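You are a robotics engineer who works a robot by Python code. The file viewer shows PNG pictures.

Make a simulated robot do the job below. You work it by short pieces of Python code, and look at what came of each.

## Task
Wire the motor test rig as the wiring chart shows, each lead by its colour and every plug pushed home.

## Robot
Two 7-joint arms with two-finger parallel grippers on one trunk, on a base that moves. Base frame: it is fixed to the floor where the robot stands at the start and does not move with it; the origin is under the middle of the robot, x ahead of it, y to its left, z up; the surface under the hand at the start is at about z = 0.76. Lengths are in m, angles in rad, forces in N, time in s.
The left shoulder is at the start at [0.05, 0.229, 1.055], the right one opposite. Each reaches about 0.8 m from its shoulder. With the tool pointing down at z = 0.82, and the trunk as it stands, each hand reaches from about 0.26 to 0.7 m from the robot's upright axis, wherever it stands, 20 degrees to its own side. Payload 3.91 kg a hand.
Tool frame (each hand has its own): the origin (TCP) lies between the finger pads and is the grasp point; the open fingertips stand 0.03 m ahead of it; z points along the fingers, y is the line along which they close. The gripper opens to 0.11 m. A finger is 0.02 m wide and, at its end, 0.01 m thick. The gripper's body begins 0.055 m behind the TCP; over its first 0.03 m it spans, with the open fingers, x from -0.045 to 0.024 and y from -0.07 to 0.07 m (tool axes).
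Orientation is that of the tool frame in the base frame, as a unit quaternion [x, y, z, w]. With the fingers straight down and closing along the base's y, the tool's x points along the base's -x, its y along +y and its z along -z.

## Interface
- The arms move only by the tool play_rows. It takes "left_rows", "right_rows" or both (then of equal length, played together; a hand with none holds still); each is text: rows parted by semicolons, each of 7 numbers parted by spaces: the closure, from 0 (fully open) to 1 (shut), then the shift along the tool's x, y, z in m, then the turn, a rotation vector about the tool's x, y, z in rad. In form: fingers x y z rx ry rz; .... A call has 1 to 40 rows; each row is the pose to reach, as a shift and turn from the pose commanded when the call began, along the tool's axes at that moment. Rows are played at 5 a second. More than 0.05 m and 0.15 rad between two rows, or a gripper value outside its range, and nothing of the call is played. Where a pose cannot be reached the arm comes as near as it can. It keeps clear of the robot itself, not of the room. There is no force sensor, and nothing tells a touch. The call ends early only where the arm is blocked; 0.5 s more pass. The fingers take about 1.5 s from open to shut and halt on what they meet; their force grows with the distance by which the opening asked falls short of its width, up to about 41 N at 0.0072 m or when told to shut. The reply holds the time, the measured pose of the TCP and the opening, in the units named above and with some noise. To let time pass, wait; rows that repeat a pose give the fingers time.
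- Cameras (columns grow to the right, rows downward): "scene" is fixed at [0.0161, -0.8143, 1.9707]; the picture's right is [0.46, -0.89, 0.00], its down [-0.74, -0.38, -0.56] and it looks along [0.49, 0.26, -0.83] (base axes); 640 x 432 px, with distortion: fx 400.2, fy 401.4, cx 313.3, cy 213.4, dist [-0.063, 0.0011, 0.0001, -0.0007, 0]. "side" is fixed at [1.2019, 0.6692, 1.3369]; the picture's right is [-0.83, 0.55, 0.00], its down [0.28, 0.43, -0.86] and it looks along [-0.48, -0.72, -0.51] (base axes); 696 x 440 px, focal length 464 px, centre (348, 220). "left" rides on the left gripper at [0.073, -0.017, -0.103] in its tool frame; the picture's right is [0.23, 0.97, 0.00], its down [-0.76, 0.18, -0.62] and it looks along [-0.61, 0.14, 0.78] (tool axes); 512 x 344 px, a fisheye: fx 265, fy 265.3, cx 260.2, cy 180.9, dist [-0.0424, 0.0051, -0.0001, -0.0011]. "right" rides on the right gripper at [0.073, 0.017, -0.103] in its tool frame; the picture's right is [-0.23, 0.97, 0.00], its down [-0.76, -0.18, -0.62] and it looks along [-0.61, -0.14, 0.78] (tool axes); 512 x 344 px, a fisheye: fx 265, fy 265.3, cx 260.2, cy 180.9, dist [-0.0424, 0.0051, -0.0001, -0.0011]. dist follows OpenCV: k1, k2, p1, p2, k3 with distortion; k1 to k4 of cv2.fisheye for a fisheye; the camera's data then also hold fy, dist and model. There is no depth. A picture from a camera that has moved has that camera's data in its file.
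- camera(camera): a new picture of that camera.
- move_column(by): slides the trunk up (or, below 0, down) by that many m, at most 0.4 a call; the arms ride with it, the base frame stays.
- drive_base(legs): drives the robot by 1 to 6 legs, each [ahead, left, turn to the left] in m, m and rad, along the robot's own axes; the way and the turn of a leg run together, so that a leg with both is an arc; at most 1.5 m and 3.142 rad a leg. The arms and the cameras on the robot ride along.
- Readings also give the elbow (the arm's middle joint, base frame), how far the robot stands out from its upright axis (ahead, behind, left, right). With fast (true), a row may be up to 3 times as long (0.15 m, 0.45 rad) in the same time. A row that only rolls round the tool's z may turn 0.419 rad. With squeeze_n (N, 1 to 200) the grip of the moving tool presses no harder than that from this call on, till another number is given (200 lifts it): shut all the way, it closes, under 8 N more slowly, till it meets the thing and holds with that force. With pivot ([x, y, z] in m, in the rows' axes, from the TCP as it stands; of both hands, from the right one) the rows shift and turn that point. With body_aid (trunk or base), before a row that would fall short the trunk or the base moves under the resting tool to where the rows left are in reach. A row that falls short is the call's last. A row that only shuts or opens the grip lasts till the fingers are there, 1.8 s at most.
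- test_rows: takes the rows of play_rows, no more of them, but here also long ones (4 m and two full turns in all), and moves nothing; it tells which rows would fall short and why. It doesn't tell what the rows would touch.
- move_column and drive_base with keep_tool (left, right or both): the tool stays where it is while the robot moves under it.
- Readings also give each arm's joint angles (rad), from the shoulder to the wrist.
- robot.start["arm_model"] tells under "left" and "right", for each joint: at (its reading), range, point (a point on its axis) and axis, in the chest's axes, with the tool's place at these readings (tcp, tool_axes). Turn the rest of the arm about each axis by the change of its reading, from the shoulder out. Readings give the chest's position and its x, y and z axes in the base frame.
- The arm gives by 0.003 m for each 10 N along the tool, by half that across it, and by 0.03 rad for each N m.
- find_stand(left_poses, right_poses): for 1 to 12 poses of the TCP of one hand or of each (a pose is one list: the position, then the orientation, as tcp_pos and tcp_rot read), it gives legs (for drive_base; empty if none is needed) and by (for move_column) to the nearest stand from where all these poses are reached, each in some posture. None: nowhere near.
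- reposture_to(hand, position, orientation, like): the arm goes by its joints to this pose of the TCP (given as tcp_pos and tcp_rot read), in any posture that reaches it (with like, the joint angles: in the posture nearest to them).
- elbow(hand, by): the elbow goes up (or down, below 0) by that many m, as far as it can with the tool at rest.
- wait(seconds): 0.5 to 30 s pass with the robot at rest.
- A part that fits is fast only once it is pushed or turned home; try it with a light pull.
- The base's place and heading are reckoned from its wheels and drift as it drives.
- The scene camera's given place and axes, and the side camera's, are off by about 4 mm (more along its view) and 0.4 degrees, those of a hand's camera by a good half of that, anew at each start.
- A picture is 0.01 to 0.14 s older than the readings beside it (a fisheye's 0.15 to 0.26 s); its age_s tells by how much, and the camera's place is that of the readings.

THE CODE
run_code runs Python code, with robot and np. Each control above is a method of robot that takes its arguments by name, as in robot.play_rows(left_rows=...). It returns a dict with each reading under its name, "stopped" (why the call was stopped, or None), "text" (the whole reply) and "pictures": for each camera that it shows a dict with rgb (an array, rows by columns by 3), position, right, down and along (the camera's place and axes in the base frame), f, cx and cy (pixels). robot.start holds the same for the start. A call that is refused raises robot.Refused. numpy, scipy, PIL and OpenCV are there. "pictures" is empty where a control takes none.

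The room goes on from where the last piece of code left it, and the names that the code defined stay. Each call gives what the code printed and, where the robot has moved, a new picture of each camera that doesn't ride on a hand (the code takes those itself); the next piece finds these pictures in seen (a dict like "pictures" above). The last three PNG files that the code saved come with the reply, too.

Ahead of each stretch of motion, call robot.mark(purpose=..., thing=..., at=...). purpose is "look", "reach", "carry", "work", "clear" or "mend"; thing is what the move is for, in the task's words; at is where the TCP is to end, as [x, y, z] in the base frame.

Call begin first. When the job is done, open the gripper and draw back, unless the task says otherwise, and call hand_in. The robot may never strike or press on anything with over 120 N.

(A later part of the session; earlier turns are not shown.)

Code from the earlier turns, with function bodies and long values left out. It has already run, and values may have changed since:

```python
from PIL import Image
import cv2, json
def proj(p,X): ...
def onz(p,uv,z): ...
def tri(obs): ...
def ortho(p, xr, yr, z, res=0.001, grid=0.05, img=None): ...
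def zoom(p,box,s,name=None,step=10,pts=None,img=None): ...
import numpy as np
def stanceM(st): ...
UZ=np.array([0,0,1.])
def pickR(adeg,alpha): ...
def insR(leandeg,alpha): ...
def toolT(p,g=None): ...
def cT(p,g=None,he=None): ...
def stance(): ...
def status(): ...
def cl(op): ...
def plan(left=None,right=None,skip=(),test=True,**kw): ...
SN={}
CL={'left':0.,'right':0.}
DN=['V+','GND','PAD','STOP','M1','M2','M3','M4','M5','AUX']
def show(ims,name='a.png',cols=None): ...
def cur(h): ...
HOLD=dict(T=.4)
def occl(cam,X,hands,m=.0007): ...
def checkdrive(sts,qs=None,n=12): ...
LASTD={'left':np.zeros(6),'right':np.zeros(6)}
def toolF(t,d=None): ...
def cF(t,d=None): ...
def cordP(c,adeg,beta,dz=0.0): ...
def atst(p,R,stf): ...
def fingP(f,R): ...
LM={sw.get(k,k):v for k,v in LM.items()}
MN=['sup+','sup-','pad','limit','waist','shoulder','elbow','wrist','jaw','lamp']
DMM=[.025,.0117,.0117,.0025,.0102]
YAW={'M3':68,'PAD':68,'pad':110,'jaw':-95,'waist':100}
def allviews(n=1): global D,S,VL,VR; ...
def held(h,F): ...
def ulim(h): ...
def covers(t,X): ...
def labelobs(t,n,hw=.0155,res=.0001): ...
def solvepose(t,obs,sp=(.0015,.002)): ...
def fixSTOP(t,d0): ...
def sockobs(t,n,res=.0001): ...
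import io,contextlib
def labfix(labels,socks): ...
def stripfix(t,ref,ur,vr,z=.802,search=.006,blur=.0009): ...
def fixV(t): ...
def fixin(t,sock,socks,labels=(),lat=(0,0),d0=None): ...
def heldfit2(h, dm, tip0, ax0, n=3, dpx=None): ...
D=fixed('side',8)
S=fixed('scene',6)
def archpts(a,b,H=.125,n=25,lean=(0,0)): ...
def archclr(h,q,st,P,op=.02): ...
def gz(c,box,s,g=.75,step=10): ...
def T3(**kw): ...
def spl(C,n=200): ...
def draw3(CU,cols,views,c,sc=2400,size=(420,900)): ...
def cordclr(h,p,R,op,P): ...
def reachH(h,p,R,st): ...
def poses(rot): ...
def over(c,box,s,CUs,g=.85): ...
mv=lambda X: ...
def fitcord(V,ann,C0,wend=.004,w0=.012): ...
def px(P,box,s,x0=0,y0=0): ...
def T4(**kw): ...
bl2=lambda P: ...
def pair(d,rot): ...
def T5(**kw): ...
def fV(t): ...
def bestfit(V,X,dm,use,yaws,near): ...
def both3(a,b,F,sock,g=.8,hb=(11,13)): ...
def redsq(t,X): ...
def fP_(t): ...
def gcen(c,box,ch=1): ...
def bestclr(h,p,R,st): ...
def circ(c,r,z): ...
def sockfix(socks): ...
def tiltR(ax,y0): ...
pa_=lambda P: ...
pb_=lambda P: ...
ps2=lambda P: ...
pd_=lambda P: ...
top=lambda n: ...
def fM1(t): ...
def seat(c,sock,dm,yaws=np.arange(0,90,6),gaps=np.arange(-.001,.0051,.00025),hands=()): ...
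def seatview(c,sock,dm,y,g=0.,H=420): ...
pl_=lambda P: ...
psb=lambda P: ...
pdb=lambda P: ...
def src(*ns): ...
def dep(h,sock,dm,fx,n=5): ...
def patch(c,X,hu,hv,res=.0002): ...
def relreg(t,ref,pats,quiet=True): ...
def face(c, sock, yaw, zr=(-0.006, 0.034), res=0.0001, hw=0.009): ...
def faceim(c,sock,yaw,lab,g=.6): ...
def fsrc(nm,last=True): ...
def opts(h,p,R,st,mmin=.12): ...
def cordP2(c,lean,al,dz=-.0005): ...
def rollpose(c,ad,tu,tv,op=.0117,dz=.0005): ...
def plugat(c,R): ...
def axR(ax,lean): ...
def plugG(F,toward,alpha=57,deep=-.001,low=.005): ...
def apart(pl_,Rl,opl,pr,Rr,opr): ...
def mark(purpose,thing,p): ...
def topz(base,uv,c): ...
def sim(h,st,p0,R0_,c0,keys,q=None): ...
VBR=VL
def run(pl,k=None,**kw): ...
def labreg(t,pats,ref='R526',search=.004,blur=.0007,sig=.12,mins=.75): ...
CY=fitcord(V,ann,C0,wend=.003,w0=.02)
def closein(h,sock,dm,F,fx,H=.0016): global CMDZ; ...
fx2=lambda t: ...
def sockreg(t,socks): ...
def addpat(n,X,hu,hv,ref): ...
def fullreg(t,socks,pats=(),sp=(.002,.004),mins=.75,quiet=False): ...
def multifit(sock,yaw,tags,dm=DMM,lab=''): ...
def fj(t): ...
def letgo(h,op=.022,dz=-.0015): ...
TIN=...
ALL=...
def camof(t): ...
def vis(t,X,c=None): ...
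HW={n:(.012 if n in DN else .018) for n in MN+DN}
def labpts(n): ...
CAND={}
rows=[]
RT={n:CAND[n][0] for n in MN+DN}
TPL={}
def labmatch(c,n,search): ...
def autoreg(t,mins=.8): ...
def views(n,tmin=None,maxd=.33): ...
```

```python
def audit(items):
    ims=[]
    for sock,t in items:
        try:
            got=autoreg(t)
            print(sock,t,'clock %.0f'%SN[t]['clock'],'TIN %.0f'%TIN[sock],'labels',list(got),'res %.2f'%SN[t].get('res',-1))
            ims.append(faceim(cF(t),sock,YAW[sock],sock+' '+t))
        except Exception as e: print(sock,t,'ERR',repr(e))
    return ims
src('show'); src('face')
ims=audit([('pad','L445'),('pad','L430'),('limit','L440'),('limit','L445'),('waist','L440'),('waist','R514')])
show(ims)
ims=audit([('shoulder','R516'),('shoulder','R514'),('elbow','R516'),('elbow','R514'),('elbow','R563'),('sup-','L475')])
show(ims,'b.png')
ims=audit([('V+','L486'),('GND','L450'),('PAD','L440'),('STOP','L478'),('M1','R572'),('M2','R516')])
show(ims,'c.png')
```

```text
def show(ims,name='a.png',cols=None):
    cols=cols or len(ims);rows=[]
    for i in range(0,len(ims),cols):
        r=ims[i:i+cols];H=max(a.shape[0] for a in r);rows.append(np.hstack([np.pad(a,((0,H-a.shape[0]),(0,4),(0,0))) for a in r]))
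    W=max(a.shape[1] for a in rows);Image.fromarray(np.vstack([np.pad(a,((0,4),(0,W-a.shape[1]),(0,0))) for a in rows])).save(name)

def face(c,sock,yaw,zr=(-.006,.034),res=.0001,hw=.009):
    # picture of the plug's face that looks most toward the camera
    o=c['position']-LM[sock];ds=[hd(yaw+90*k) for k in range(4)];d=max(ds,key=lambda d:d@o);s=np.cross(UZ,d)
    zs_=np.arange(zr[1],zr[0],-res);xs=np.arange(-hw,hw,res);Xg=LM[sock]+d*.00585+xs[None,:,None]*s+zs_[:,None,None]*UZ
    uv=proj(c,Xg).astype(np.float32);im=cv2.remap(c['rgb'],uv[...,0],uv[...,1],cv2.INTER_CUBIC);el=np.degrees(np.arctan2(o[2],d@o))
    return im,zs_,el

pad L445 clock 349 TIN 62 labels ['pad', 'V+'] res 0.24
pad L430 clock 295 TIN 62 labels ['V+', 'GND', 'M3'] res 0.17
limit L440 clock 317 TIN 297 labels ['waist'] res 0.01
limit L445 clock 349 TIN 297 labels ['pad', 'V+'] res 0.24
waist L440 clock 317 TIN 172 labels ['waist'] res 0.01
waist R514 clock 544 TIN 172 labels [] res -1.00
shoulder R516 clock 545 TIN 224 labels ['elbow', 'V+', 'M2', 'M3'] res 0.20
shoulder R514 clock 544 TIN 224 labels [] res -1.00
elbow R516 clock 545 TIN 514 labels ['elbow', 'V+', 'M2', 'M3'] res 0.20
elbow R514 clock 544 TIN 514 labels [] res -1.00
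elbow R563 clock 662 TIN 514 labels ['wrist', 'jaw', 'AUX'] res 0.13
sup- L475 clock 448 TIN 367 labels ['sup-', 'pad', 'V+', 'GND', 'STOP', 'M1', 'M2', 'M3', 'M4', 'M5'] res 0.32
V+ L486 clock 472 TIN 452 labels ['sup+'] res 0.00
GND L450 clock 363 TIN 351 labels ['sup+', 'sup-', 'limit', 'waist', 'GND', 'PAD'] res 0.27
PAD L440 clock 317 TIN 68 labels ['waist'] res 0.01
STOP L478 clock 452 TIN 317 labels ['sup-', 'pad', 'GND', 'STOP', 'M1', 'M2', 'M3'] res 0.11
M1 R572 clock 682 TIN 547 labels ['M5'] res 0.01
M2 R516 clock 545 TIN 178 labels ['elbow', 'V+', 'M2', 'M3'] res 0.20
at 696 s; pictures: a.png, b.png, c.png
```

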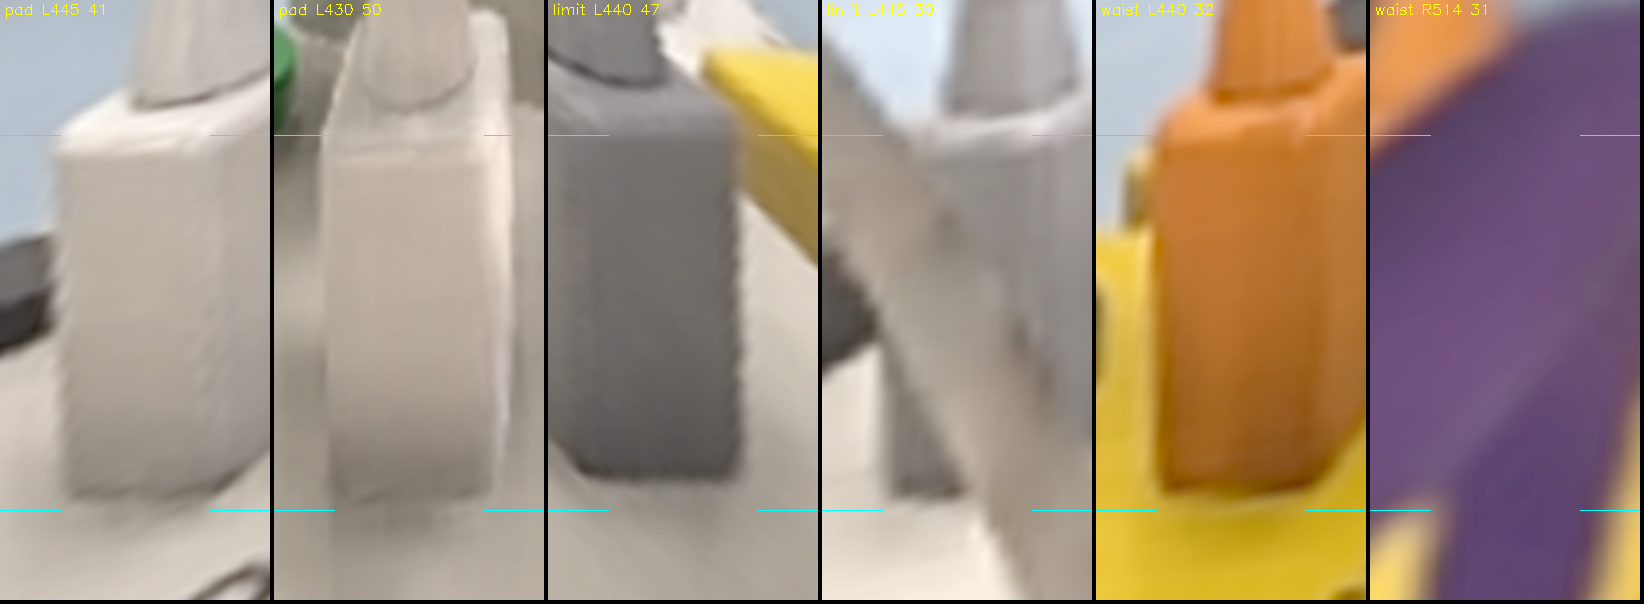

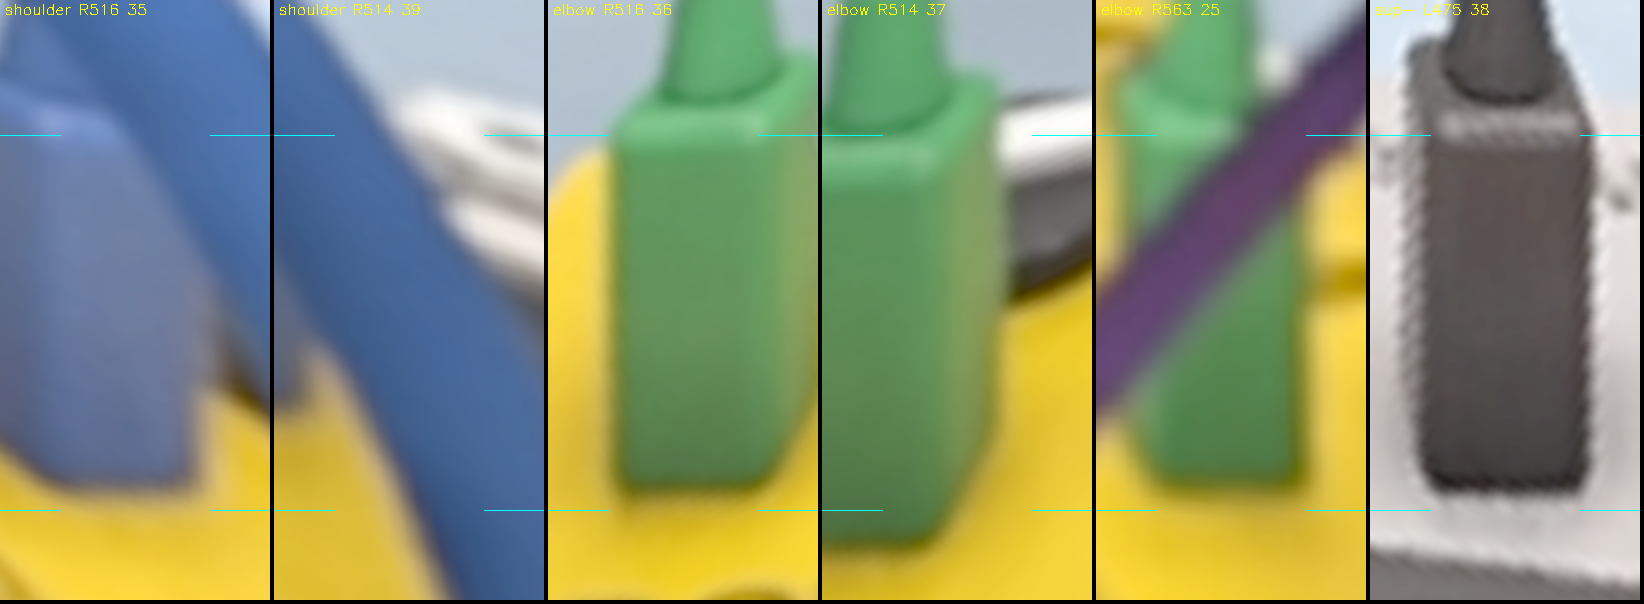

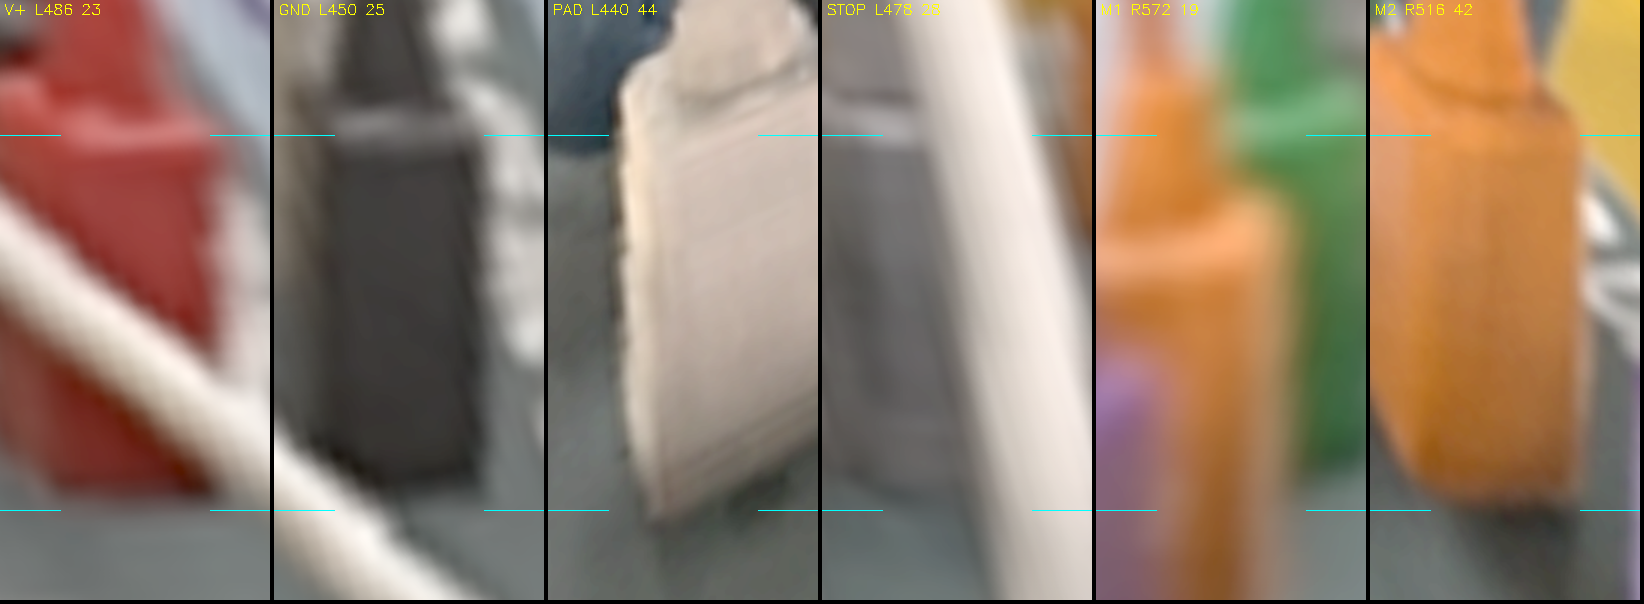

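```python
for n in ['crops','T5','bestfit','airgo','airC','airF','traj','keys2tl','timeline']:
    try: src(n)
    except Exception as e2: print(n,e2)
import inspect
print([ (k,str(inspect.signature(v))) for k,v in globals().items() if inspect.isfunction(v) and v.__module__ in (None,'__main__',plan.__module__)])
status()
V=allviews(4)
show([zoom(S,(150,60,480,300),2.6,None,20),zoom(D,(150,40,560,330),2.1,None,20),zoom(SN[VL],(0,0,512,344),1.6,None,50),zoom(SN[VR],(0,0,512,344),1.6,None,50)],'a.png',2)
```

```text
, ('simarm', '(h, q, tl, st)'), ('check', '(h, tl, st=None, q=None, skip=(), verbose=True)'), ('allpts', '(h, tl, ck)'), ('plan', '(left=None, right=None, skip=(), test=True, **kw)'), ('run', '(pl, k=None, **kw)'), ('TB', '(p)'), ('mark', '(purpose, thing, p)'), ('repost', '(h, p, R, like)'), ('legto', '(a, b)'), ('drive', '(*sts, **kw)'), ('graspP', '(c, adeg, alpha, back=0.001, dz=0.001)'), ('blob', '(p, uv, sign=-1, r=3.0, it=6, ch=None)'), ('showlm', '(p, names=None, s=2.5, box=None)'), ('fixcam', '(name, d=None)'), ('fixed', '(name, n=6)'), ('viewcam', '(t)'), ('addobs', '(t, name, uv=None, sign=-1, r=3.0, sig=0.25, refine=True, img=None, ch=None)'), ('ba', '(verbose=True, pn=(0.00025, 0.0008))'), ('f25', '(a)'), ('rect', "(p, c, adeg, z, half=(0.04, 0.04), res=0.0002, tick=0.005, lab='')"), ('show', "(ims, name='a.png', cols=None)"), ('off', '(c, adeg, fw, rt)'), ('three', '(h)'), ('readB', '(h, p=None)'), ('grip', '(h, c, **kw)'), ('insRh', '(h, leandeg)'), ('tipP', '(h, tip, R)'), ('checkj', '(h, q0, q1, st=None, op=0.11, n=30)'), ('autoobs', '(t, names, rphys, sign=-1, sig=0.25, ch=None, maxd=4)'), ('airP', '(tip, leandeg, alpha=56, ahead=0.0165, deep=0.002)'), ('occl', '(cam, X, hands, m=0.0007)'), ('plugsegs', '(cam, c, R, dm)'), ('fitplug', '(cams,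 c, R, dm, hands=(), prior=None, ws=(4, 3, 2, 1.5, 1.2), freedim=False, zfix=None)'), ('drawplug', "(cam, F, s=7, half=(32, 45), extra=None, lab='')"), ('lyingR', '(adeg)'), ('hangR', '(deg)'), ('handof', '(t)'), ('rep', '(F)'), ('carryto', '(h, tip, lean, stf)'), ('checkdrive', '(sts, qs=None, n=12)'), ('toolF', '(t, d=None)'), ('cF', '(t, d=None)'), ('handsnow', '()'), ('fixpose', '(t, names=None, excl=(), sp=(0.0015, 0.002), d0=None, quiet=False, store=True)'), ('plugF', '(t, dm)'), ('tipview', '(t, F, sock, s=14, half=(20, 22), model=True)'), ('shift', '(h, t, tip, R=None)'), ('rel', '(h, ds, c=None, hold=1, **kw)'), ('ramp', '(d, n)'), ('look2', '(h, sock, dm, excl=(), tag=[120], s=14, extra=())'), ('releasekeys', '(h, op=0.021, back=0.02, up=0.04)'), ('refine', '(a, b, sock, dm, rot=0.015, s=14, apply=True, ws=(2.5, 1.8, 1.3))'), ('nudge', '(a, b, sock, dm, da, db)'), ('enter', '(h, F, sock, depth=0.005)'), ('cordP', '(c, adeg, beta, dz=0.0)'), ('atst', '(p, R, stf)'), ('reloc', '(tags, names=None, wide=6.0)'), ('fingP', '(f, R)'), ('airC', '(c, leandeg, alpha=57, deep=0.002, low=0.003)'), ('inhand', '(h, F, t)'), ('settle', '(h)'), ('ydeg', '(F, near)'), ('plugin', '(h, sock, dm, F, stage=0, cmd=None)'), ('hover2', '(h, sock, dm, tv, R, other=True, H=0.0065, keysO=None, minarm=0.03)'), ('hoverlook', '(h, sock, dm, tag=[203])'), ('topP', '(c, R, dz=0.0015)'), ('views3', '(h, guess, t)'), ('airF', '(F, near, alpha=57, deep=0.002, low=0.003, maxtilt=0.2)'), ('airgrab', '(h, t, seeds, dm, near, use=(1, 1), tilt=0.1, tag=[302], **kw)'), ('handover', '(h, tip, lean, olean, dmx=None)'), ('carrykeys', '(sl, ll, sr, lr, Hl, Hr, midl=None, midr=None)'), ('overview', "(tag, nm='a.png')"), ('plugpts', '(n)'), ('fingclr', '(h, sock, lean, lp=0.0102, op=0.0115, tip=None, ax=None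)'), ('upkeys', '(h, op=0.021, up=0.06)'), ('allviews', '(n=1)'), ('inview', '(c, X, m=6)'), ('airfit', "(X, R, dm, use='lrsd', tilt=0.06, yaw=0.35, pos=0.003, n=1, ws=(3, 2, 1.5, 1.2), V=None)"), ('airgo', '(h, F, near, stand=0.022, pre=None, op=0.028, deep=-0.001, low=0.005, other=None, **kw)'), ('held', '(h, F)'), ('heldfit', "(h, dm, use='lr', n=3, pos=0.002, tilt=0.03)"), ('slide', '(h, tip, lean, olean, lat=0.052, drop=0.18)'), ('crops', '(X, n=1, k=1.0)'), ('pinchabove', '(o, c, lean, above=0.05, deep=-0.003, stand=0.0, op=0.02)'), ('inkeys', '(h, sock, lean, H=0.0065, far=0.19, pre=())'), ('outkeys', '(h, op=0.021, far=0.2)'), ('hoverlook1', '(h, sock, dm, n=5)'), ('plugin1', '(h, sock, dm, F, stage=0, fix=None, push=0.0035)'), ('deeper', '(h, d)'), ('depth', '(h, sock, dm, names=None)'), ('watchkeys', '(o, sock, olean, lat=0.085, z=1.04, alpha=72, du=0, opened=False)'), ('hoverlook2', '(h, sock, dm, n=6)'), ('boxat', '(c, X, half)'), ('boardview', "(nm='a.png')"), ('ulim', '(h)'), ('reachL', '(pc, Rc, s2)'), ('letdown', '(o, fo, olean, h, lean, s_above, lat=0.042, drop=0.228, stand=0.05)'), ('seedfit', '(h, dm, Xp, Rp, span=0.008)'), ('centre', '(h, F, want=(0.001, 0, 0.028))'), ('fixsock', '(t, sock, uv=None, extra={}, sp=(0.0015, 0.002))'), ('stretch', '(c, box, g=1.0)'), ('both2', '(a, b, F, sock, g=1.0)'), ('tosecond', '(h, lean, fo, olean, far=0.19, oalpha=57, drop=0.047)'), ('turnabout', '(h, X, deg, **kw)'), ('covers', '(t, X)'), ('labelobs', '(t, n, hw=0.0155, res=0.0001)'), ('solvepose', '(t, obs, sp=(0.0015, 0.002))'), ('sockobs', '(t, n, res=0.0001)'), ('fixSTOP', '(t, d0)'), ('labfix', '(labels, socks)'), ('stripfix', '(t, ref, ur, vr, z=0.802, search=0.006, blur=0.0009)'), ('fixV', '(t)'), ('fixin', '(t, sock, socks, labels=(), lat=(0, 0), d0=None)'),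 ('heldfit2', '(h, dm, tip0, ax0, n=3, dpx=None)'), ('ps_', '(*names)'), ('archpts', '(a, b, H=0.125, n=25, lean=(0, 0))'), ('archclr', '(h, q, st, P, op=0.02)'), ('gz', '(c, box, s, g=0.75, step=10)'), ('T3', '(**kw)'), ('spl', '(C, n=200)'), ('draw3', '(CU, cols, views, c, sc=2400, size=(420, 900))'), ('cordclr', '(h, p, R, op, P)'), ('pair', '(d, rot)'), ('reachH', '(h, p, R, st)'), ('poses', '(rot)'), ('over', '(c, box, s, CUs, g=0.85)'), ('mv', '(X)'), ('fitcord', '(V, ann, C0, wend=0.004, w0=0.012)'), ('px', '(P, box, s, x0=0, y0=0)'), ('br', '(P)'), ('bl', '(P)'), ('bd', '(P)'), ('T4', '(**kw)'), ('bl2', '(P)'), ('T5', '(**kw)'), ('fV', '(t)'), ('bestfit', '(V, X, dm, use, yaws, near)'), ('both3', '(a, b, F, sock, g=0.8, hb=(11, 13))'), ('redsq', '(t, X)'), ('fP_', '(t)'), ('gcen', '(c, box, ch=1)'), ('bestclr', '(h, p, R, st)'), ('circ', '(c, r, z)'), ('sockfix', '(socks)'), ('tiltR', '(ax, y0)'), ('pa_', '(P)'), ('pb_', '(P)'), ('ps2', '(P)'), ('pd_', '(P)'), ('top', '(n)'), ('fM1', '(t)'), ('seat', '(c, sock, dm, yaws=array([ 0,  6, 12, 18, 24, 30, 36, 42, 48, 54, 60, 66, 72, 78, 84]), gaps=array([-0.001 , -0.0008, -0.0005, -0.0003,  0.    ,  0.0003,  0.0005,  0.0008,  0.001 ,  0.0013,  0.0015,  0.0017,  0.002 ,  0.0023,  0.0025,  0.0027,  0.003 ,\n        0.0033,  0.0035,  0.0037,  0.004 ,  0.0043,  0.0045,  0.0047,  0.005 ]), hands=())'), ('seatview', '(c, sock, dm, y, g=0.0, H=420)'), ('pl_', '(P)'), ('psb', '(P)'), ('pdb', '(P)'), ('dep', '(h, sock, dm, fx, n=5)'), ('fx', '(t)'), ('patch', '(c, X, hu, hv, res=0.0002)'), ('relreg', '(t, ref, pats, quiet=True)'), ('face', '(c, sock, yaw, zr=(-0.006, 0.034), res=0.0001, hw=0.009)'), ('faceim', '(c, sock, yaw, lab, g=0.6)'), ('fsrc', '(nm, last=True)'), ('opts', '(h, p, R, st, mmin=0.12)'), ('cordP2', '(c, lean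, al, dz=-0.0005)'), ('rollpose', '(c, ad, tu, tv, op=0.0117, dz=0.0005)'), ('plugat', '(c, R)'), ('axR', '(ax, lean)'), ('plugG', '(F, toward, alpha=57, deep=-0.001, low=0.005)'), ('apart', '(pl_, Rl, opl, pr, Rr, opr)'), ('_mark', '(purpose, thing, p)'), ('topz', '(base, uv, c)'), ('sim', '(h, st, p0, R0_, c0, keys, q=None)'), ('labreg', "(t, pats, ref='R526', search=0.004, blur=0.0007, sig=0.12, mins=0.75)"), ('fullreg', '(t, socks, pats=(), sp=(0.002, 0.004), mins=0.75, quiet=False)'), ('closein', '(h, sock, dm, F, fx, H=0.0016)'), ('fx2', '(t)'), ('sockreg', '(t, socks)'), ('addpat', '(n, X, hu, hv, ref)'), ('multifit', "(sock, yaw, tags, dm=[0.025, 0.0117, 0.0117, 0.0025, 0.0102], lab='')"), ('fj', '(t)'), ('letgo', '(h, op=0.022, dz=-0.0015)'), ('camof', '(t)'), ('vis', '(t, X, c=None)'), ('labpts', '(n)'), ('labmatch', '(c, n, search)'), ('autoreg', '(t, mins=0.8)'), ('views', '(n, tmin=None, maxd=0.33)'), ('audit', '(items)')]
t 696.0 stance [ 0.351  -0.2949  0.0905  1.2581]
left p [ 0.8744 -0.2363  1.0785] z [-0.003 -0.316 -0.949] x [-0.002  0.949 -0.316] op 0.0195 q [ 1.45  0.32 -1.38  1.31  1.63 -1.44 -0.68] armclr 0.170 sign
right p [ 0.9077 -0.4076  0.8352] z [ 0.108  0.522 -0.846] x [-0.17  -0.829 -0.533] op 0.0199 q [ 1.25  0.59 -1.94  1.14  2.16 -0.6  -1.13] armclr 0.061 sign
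at 696 s; pictures: a.png
```

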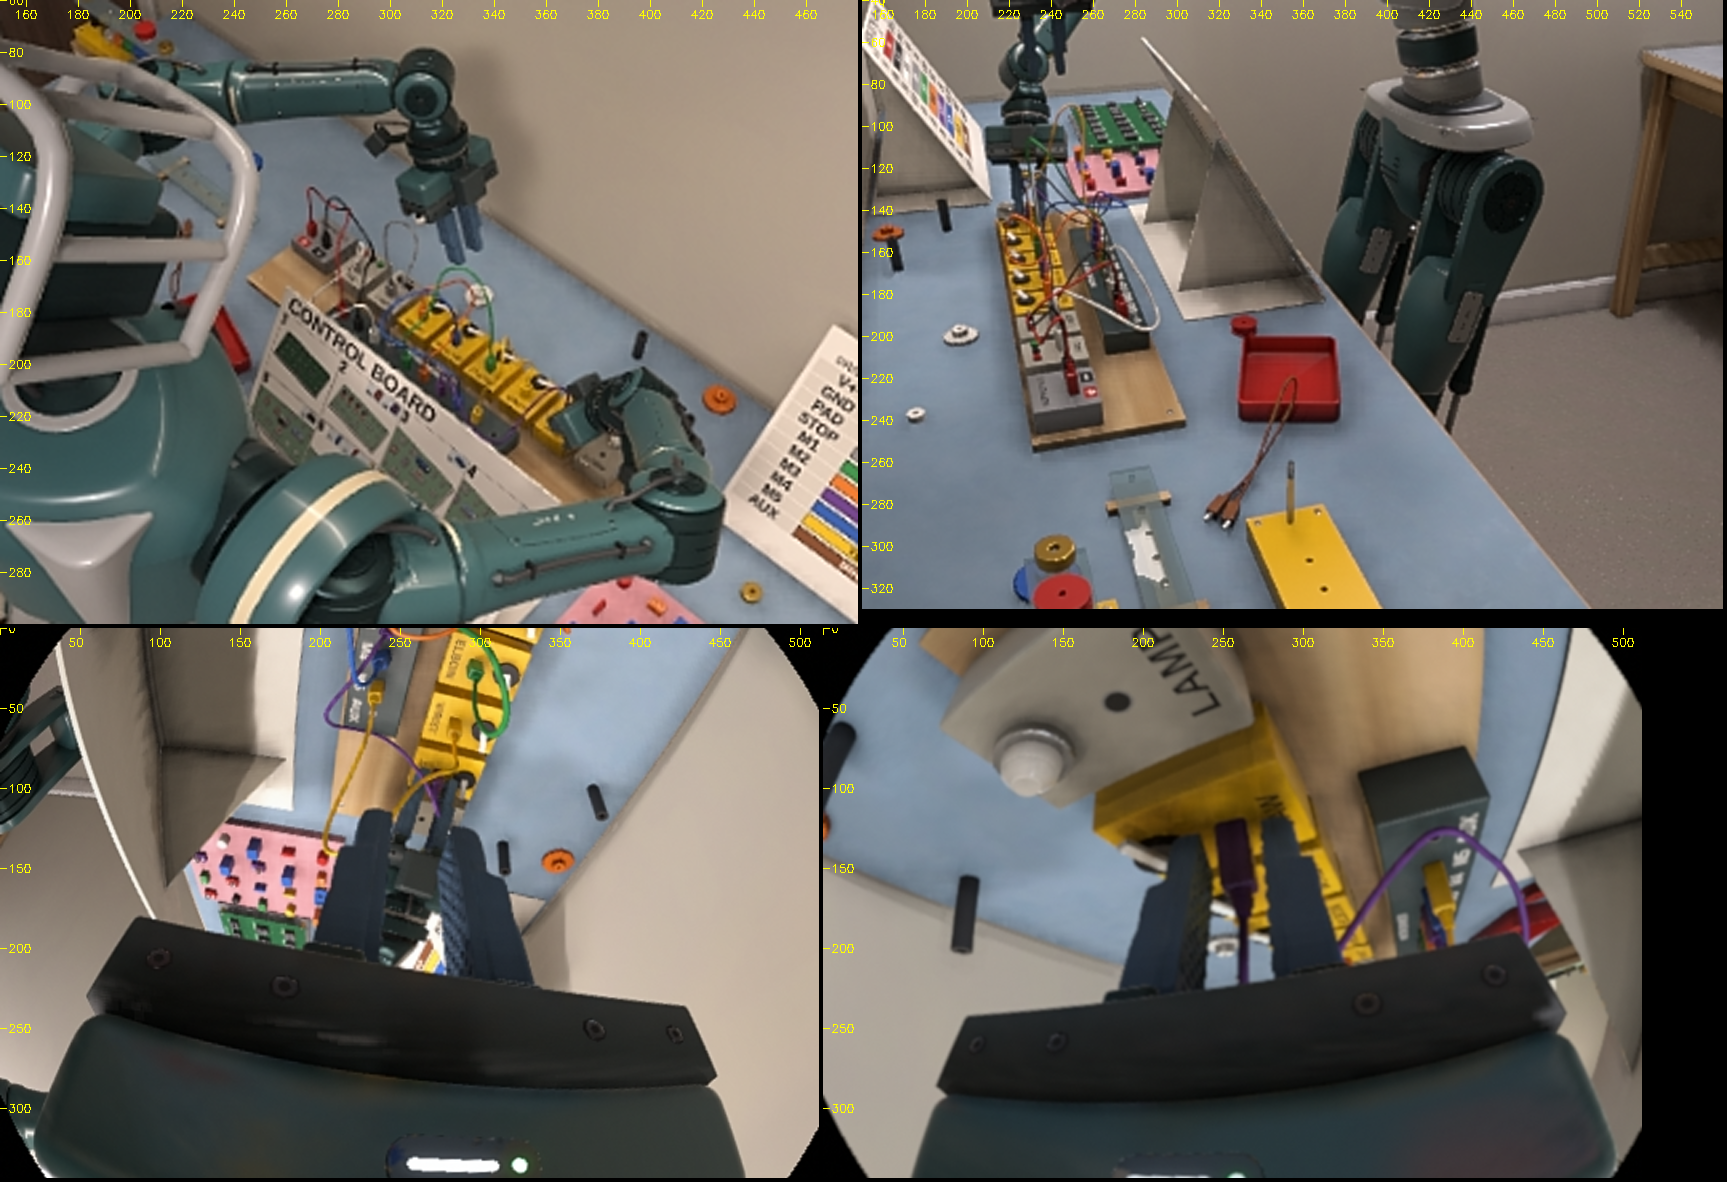

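```python
import linecache
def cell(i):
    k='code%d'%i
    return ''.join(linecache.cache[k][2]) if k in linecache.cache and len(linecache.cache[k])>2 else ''
idx=[i for i in range(300,400) if any(s in cell(i) for s in('run(pl','drive(','grip(','airgo(','centre('))]
print(idx)
iy=[i for i in range(300,400) if "yellow lead" in cell(i)];print(iy)
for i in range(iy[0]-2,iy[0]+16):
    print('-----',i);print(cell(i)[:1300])
```

```text
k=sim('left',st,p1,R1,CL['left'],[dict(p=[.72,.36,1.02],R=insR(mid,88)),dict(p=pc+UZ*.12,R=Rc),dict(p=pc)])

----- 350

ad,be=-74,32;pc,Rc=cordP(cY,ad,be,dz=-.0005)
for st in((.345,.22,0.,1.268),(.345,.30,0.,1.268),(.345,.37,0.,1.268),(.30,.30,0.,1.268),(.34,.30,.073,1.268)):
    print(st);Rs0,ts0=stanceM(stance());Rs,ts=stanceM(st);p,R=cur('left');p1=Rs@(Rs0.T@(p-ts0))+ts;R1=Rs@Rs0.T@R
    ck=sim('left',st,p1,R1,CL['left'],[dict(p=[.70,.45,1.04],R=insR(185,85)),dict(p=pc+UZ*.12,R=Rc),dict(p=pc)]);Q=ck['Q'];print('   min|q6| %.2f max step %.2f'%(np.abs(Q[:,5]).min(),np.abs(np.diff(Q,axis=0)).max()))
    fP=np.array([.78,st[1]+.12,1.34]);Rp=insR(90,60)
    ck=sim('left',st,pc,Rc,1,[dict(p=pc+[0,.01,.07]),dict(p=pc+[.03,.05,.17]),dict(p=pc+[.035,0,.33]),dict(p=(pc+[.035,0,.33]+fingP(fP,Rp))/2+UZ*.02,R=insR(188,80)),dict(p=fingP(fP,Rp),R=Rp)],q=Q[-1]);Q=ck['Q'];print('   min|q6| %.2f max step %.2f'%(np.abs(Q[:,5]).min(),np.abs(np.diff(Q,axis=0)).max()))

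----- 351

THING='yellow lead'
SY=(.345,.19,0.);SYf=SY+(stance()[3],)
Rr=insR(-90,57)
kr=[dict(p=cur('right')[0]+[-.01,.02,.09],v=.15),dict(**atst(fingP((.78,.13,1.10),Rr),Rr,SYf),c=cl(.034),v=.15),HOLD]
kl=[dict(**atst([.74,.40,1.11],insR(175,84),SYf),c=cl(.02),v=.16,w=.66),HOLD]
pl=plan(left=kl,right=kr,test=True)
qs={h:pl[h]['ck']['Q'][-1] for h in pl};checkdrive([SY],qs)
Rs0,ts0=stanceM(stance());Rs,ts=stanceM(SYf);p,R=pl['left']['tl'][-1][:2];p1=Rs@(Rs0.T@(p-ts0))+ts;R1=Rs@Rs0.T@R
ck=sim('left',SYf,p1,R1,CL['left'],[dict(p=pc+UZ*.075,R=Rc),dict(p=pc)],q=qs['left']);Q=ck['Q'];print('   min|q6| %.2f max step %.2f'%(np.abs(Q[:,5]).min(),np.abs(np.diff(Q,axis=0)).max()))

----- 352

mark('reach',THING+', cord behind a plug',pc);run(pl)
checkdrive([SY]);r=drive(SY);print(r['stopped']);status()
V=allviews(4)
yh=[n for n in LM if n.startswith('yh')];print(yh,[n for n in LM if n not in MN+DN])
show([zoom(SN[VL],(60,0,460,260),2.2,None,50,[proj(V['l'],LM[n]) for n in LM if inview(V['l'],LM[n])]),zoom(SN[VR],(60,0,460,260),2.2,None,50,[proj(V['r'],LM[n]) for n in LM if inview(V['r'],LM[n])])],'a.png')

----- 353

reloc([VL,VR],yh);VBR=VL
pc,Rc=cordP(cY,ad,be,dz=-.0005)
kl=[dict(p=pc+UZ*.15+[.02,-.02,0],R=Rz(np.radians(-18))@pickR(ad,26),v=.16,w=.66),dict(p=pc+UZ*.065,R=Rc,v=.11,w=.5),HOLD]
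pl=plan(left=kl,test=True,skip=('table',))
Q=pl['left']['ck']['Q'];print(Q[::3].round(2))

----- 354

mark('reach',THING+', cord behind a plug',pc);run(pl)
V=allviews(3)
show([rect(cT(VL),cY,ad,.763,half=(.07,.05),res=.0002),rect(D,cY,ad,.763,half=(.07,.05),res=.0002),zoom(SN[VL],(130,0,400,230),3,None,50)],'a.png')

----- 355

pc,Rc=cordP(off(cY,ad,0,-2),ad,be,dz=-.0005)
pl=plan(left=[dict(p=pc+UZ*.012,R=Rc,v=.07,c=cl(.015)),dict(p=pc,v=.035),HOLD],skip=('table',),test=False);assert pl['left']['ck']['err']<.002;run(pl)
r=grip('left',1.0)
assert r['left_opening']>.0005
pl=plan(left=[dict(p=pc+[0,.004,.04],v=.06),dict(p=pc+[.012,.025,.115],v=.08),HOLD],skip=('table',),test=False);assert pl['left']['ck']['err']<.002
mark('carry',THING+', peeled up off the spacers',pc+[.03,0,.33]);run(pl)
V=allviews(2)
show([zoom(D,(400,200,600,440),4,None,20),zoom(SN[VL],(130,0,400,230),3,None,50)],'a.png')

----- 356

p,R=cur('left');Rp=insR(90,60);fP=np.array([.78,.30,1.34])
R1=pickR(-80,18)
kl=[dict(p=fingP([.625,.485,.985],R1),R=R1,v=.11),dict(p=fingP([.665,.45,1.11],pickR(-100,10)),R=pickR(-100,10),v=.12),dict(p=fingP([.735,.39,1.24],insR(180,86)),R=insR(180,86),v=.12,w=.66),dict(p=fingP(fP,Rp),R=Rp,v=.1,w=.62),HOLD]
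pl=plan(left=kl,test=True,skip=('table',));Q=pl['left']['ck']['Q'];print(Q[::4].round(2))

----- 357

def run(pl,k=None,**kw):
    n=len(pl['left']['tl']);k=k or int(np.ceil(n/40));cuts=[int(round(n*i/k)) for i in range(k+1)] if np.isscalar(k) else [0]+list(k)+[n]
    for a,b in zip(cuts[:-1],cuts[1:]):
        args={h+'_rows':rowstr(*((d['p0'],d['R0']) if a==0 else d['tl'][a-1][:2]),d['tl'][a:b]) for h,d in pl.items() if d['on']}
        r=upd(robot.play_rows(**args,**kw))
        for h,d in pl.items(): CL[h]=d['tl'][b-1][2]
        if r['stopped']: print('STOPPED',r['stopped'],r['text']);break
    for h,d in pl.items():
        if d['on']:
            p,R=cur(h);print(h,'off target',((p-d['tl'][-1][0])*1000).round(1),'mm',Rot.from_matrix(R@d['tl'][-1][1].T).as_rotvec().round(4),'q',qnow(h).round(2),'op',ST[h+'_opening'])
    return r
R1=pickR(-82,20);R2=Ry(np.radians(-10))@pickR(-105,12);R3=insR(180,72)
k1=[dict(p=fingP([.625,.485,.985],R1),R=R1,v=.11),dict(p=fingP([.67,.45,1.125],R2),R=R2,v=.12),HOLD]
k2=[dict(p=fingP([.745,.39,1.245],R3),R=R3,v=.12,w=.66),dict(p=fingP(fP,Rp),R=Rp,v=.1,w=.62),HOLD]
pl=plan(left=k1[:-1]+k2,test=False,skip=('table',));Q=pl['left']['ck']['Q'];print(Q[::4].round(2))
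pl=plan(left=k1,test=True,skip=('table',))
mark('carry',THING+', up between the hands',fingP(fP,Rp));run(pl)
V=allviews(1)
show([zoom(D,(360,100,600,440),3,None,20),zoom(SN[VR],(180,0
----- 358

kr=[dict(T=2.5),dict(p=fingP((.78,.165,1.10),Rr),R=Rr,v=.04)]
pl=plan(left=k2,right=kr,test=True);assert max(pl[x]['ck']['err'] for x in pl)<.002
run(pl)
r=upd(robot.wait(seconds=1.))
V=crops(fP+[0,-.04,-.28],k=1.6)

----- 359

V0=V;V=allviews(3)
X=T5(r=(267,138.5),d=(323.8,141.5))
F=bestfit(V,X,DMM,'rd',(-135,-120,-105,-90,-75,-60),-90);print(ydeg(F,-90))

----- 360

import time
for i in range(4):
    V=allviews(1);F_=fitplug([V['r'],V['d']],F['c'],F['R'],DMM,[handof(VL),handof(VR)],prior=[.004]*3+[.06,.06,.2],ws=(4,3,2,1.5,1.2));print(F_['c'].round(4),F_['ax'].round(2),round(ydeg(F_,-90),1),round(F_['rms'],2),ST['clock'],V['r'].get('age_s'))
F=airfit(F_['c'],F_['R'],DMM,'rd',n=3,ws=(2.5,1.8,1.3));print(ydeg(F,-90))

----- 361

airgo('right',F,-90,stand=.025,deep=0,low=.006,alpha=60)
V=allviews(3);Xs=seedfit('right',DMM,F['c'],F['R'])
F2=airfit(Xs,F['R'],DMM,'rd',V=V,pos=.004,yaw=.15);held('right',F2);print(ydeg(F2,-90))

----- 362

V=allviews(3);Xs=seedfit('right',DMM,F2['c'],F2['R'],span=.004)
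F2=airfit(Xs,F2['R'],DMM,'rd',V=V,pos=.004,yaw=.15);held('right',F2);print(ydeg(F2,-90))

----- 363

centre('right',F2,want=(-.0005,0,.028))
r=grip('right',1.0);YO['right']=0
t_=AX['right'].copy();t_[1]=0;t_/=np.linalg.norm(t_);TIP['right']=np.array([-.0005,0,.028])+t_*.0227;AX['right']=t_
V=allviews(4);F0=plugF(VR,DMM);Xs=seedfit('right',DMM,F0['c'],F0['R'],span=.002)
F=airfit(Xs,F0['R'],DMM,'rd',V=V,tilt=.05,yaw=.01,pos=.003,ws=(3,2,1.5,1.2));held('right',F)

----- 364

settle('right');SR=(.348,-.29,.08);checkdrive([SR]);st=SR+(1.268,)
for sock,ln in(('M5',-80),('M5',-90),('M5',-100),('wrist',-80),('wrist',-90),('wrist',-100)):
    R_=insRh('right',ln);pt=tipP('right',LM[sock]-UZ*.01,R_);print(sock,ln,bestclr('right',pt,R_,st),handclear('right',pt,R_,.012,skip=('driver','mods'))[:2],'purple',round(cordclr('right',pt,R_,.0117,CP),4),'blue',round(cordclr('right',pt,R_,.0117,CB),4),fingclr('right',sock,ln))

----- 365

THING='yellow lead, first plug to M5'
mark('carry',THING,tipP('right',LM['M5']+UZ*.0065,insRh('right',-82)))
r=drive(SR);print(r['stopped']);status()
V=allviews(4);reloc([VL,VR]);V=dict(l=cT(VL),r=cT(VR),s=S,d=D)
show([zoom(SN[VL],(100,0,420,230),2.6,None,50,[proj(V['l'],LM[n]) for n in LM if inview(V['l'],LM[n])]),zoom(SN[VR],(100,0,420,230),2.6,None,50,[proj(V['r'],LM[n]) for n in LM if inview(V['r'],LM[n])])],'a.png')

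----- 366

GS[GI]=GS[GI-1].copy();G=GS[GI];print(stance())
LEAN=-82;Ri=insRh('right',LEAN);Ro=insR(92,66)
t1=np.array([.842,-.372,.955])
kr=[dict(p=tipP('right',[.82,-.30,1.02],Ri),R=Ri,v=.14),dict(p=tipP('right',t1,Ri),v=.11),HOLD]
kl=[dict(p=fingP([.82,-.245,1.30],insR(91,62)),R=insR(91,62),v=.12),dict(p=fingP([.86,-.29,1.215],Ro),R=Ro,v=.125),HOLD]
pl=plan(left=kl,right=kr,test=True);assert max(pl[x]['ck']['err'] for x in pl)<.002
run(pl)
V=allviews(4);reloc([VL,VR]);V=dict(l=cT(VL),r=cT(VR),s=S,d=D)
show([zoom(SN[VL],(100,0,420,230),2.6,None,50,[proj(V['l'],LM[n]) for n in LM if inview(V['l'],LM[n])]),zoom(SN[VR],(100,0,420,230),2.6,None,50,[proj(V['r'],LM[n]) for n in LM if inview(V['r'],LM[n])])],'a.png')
at 696 s; pictures: none, as the robot has not moved
```

```python
cB=np.array([.775,.25])
show([ortho(cT(VBR),(.64,.86),(.12,.36),.764,.0003,0),ortho(D,(.64,.86),(.12,.36),.764,.0003,0),zoom(D,(300,210,370,300),8,None,10)],'a.png')
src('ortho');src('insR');fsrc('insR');fsrc('pickR');fsrc('plan');fsrc('track');fsrc('sim')
```

```text
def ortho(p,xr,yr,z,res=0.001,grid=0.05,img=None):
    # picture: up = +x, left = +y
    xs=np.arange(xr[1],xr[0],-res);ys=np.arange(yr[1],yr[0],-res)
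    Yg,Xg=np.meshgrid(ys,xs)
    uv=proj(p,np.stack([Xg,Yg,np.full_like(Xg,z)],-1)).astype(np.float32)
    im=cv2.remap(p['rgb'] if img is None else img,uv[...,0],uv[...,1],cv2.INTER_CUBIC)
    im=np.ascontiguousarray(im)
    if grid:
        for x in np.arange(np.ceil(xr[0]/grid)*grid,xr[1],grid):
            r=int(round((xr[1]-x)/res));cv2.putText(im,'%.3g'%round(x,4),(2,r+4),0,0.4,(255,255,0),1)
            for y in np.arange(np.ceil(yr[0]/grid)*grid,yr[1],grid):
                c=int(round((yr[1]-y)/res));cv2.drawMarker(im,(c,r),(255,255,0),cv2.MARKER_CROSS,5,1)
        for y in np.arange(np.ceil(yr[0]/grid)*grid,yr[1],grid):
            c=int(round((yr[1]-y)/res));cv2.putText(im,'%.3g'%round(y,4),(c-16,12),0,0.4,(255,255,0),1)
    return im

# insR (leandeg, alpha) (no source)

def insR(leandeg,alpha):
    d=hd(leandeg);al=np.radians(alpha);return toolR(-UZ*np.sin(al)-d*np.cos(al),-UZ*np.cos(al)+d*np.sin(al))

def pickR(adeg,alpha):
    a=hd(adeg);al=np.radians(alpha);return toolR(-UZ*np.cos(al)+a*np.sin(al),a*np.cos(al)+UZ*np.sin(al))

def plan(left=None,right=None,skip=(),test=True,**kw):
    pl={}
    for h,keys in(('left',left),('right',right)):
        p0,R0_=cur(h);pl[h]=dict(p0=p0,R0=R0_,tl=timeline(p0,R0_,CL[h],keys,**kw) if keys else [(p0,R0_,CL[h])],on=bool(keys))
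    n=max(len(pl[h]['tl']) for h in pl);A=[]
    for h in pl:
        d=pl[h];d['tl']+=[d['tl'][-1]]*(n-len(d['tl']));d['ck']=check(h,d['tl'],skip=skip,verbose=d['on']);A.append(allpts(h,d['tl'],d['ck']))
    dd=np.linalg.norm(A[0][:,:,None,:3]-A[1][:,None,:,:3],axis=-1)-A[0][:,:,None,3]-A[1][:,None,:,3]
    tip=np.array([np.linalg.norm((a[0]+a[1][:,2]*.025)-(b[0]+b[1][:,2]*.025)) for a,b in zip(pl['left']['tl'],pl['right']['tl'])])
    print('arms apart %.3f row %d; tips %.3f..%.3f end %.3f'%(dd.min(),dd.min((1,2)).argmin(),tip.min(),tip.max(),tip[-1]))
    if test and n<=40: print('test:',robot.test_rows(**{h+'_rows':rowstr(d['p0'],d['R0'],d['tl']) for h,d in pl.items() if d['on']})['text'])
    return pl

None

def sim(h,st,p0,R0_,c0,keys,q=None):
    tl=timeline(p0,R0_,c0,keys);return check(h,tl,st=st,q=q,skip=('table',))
at 696 s; pictures: none, as the robot has not moved
```

```python
ims=[ortho(cT(VBR),(.64,.86),(.12,.36),.764,.0003,.05),ortho(D,(.64,.86),(.12,.36),.764,.0003,.05),zoom(D,(300,210,370,300),8,None,10)]
show(ims,'c.png')
import os;print(os.getcwd(),os.listdir('.')[:20])
```

```text
/workdir/runs/start0 ['now.json', '.link', 'lib3.py', '.new', 'a.png', 'lib4.py', '.mark', 'c.png', '.shown', 'lib6.py', 'lib2.py', 'printed.txt', 'lib5.py', 'lib7.py', 'pics', 'lib1.py', 'b.png']
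at 696 s; pictures: none, as the robot has not moved
```

View /workdir/runs/start0/c.png

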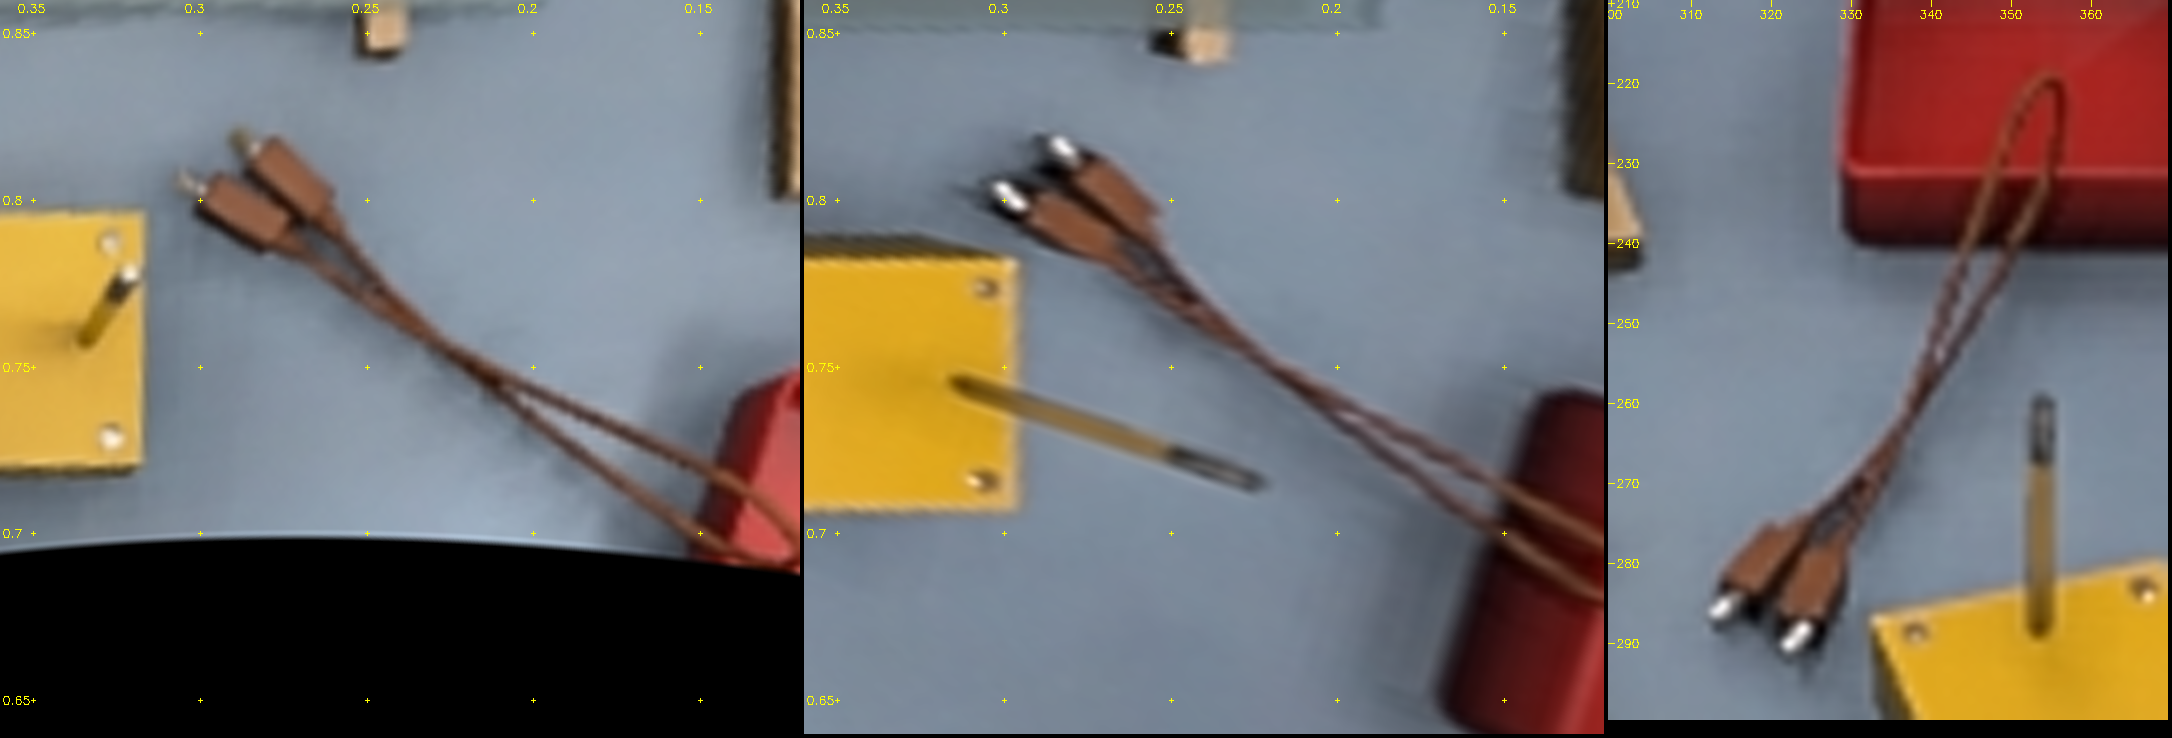

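```python
Vb=dict(l=cT(VBR),d=D,s=S)
def o2(c,px,py,x0=0): return proj(c,np.array([.86-py*.0003,.36-(px-x0)*.0003,.764]))
pairs={'nearpin':((180,180),(992,186)),'farpin':((236,131),(1050,138)),'nearrear':((290,238),(1115,255)),'farrear':((322,207),(1150,222)),'cross':((455,355),(1262,362))}
for k,(a_,b_) in pairs.items():
    X,e=tri([(Vb['l'],o2(Vb['l'],*a_)),(D,o2(D,*b_,804))]);print(k,X.round(4),np.round(e,1).tolist())
print(LM['sup+'],LM['sup-'],LM['V+'])
cF_=np.array([.776,.248]);adB=41
pc,Rc=cordP(cF_,adB,32,dz=-.0005)
Rv=pickR(adB,8);pv=fingP([.829,.292,.762],Rv)
for st in((.34,.09,-.1,1.268),(.345,.09,0.,1.268),(.345,.03,0.,1.268),(.345,.0,0.08,1.268),(.345,.15,0.,1.268)):
    print(st);Rs0,ts0=stanceM(stance());Rs,ts=stanceM(st);p,R=cur('left');p1=Rs@(Rs0.T@(p-ts0))+ts;R1=Rs@Rs0.T@R
    ck=sim('left',st,p1,R1,CL['left'],[dict(p=pv+UZ*.25,R=pickR(60,0)),dict(p=pv+UZ*.08,R=Rv),dict(p=pv),dict(p=pc,R=Rc)]);Q=ck['Q'];print('   min|q6| %.2f max step %.2f'%(np.abs(Q[:,5]).min(),np.abs(np.diff(Q,axis=0)).max()),Q[-1].round(2))
    fP=np.array([.78,st[1]+.09,1.34]);Rp=insR(90,60)
    ck=sim('left',st,pc,Rc,1,[dict(p=pc+[-.01,-.01,.07]),dict(p=pc+[-.04,-.04,.17]),dict(p=pc+[-.04,-.05,.33],R=pickR(60,5)),dict(p=fingP(fP,Rp),R=Rp)],q=Q[-1]);Q=ck['Q'];print('   min|q6| %.2f max step %.2f'%(np.abs(Q[:,5]).min(),np.abs(np.diff(Q,axis=0)).max()))
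```

```text
nearpin [0.805  0.3066 0.7667] [[0.0, -0.0], [-0.0, -0.0]]
farpin [0.8194 0.2901 0.7672] [[0.0, -0.0], [-0.0, -0.0]]
nearrear [0.786  0.2754 0.7713] [[0.1, -0.2], [-0.2, -0.1]]
farrear [0.7955 0.2657 0.7715] [[-0.0, 0.0], [0.0, 0.0]]
cross [0.7525 0.2247 0.7661] [[0.2, -0.3], [-0.2, -0.1]]
[0.9098 0.0936 0.8022] [0.9098 0.0617 0.8022] [ 0.8341 -0.0533  0.8023]
(0.34, 0.09, -0.1, 1.268)
left rows 19 err 0.0000 arm 0.101 post1 row 14 hand 0.007 post1 row 14 margin 0.46 j6 qend [ 0.98  0.53 -1.89  1.64  0.48 -1.42 -0.8 ]
   min|q6| 1.09 max step 0.17 [ 0.98  0.53 -1.89  1.64  0.48 -1.42 -0.8 ]
left rows 19 err 0.0001 arm 0.104 tray row 0 hand 0.025 tray row 0 margin 0.06 j6 qend [ 1.66  0.65 -0.78  1.61  1.94 -1.91 -0.29]
   min|q6| 1.43 max step 0.17
(0.345, 0.09, 0.0, 1.268)
left rows 18 err 0.0000 arm 0.101 tray row 17 hand 0.009 post1 row 13 margin 0.46 j6 qend [ 1.01  0.42 -1.92  1.58  0.5  -1.4  -0.85]
   min|q6| 1.10 max step 0.18 [ 1.01  0.42 -1.92  1.58  0.5  -1.4  -0.85]
left rows 19 err 0.0001 arm 0.104 tray row 0 hand 0.025 tray row 0 margin 0.06 j6 qend [ 1.66  0.51 -0.79  1.53  1.9  -1.92 -0.34]
   min|q6| 1.41 max step 0.16
(0.345, 0.03, 0.0, 1.268)
left rows 20 err 0.0001 arm 0.100 post1 row 14 hand 0.007 post1 row 14 margin 0.46 j6 qend [ 0.97  0.6  -1.86  1.65  0.43 -1.34 -0.93]
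   min|q6| 1.06 max step 0.20 [ 0.97  0.6  -1.86  1.65  0.43 -1.34 -0.93]
left rows 19 err 0.0001 arm 0.104 tray row 0 hand 0.025 tray row 0 margin 0.09 j6 qend [ 1.71  0.55 -0.87  1.53  1.95 -1.87 -0.36]
   min|q6| 1.35 max step 0.18
(0.345, 0.0, 0.08, 1.268)
left rows 19 err 0.0001 arm 0.101 tray row 18 hand 0.007 post1 row 14 margin 0.46 j6 qend [ 0.98  0.59 -1.86  1.61  0.43 -1.28 -1.01]
   min|q6| 1.04 max step 0.21 [ 0.98  0.59 -1.86  1.61  0.43 -1.28 -1.01]
left rows 19 err 0.0001 arm 0.104 tray row 0 hand 0.025 tray row 0 margin 0.11 j6 qend [ 1.74  0.46 -0.92  1.45  1.95 -1.84 -0.42]
   min|q6| 1.29 max step 0.19
(0.345, 0.15, 0.0, 1.268)
left rows 17 err 0.0000 arm 0.100 post1 row 12 hand 0.007 post1 row 12 margin 0.47 j6 qend [ 1.05  0.23 -1.97  1.47  0.6  -1.43 -0.79]
   min|q6| 1.13 max step 0.17 [ 1.05  0.23 -1.97  1.47  0.6  -1.43 -0.79]
left rows 19 err 0.0001 arm 0.104 tray row 0 hand 0.025 tray row 0 margin 0.04 j6 qend [ 1.64  0.49 -0.74  1.53  1.87 -1.95 -0.33]
   min|q6| 1.43 max step 0.13
at 696 s; pictures: none, as the robot has not moved
```

```python
THING='brown lead'
SB=(.345,.02,.05);SBf=SB+(stance()[3],)
Rr=insR(-90,57);p,R=cur('right');z=R[:,2]
wR=atst(fingP((.785,-.02,1.10),Rr),Rr,SBf)
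kr=[dict(p=p-z*.03+UZ*.003,v=.07),dict(p=p-z*.125+UZ*.015,v=.14),dict(p=[.87,-.455,1.085],v=.16),dict(**wR,c=cl(.034),v=.16),HOLD]
kl=[dict(T=.8),dict(**atst([.81,.225,1.115],pickR(58,-2),SBf),c=cl(.03),v=.12,w=.5),HOLD]
pl=plan(left=kl,right=kr,test=True,skip=('knobs','mods'))
qs={h:pl[h]['ck']['Q'][-1] for h in pl};checkdrive([SB],qs)
print([round(cordclr('right',p_,R_,.11*(1-c_),CY),3) for p_,R_,c_ in pl['right']['tl']])
print(ulim(.05))
```

```text
left rows 20 err 0.0001 arm 0.170 sign row 0 hand 0.105 sign row 11 margin 0.30 j6 qend [ 1.56  0.73 -1.42  1.7   1.62 -1.71 -1.2 ]
right rows 20 err 0.0001 arm 0.061 sign row 0 hand 0.047 driver row 0 margin 0.56 j3 qend [ 1.92  0.77 -1.92  1.91  2.08 -0.89 -0.58]
arms apart 0.208 row 17; tips 0.249..0.340 end 0.249
test: every row is in reach
drive worst (0.098, 'right hand', 'sign', np.float64(0.55))
[np.float64(0.044), np.float64(0.044), np.float64(0.043), np.float64(0.042), np.float64(0.045), np.float64(0.056), np.float64(0.072), np.float64(0.066), np.float64(0.058), np.float64(0.058), np.float64(0.065), np.float64(0.066), np.float64(0.057), np.float64(0.054), np.float64(0.062), np.float64(0.075), np.float64(0.082), np.float64(0.083), np.float64(0.083), np.float64(0.083)]
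0.35991308090470564
at 696 s; pictures: scene, side
```

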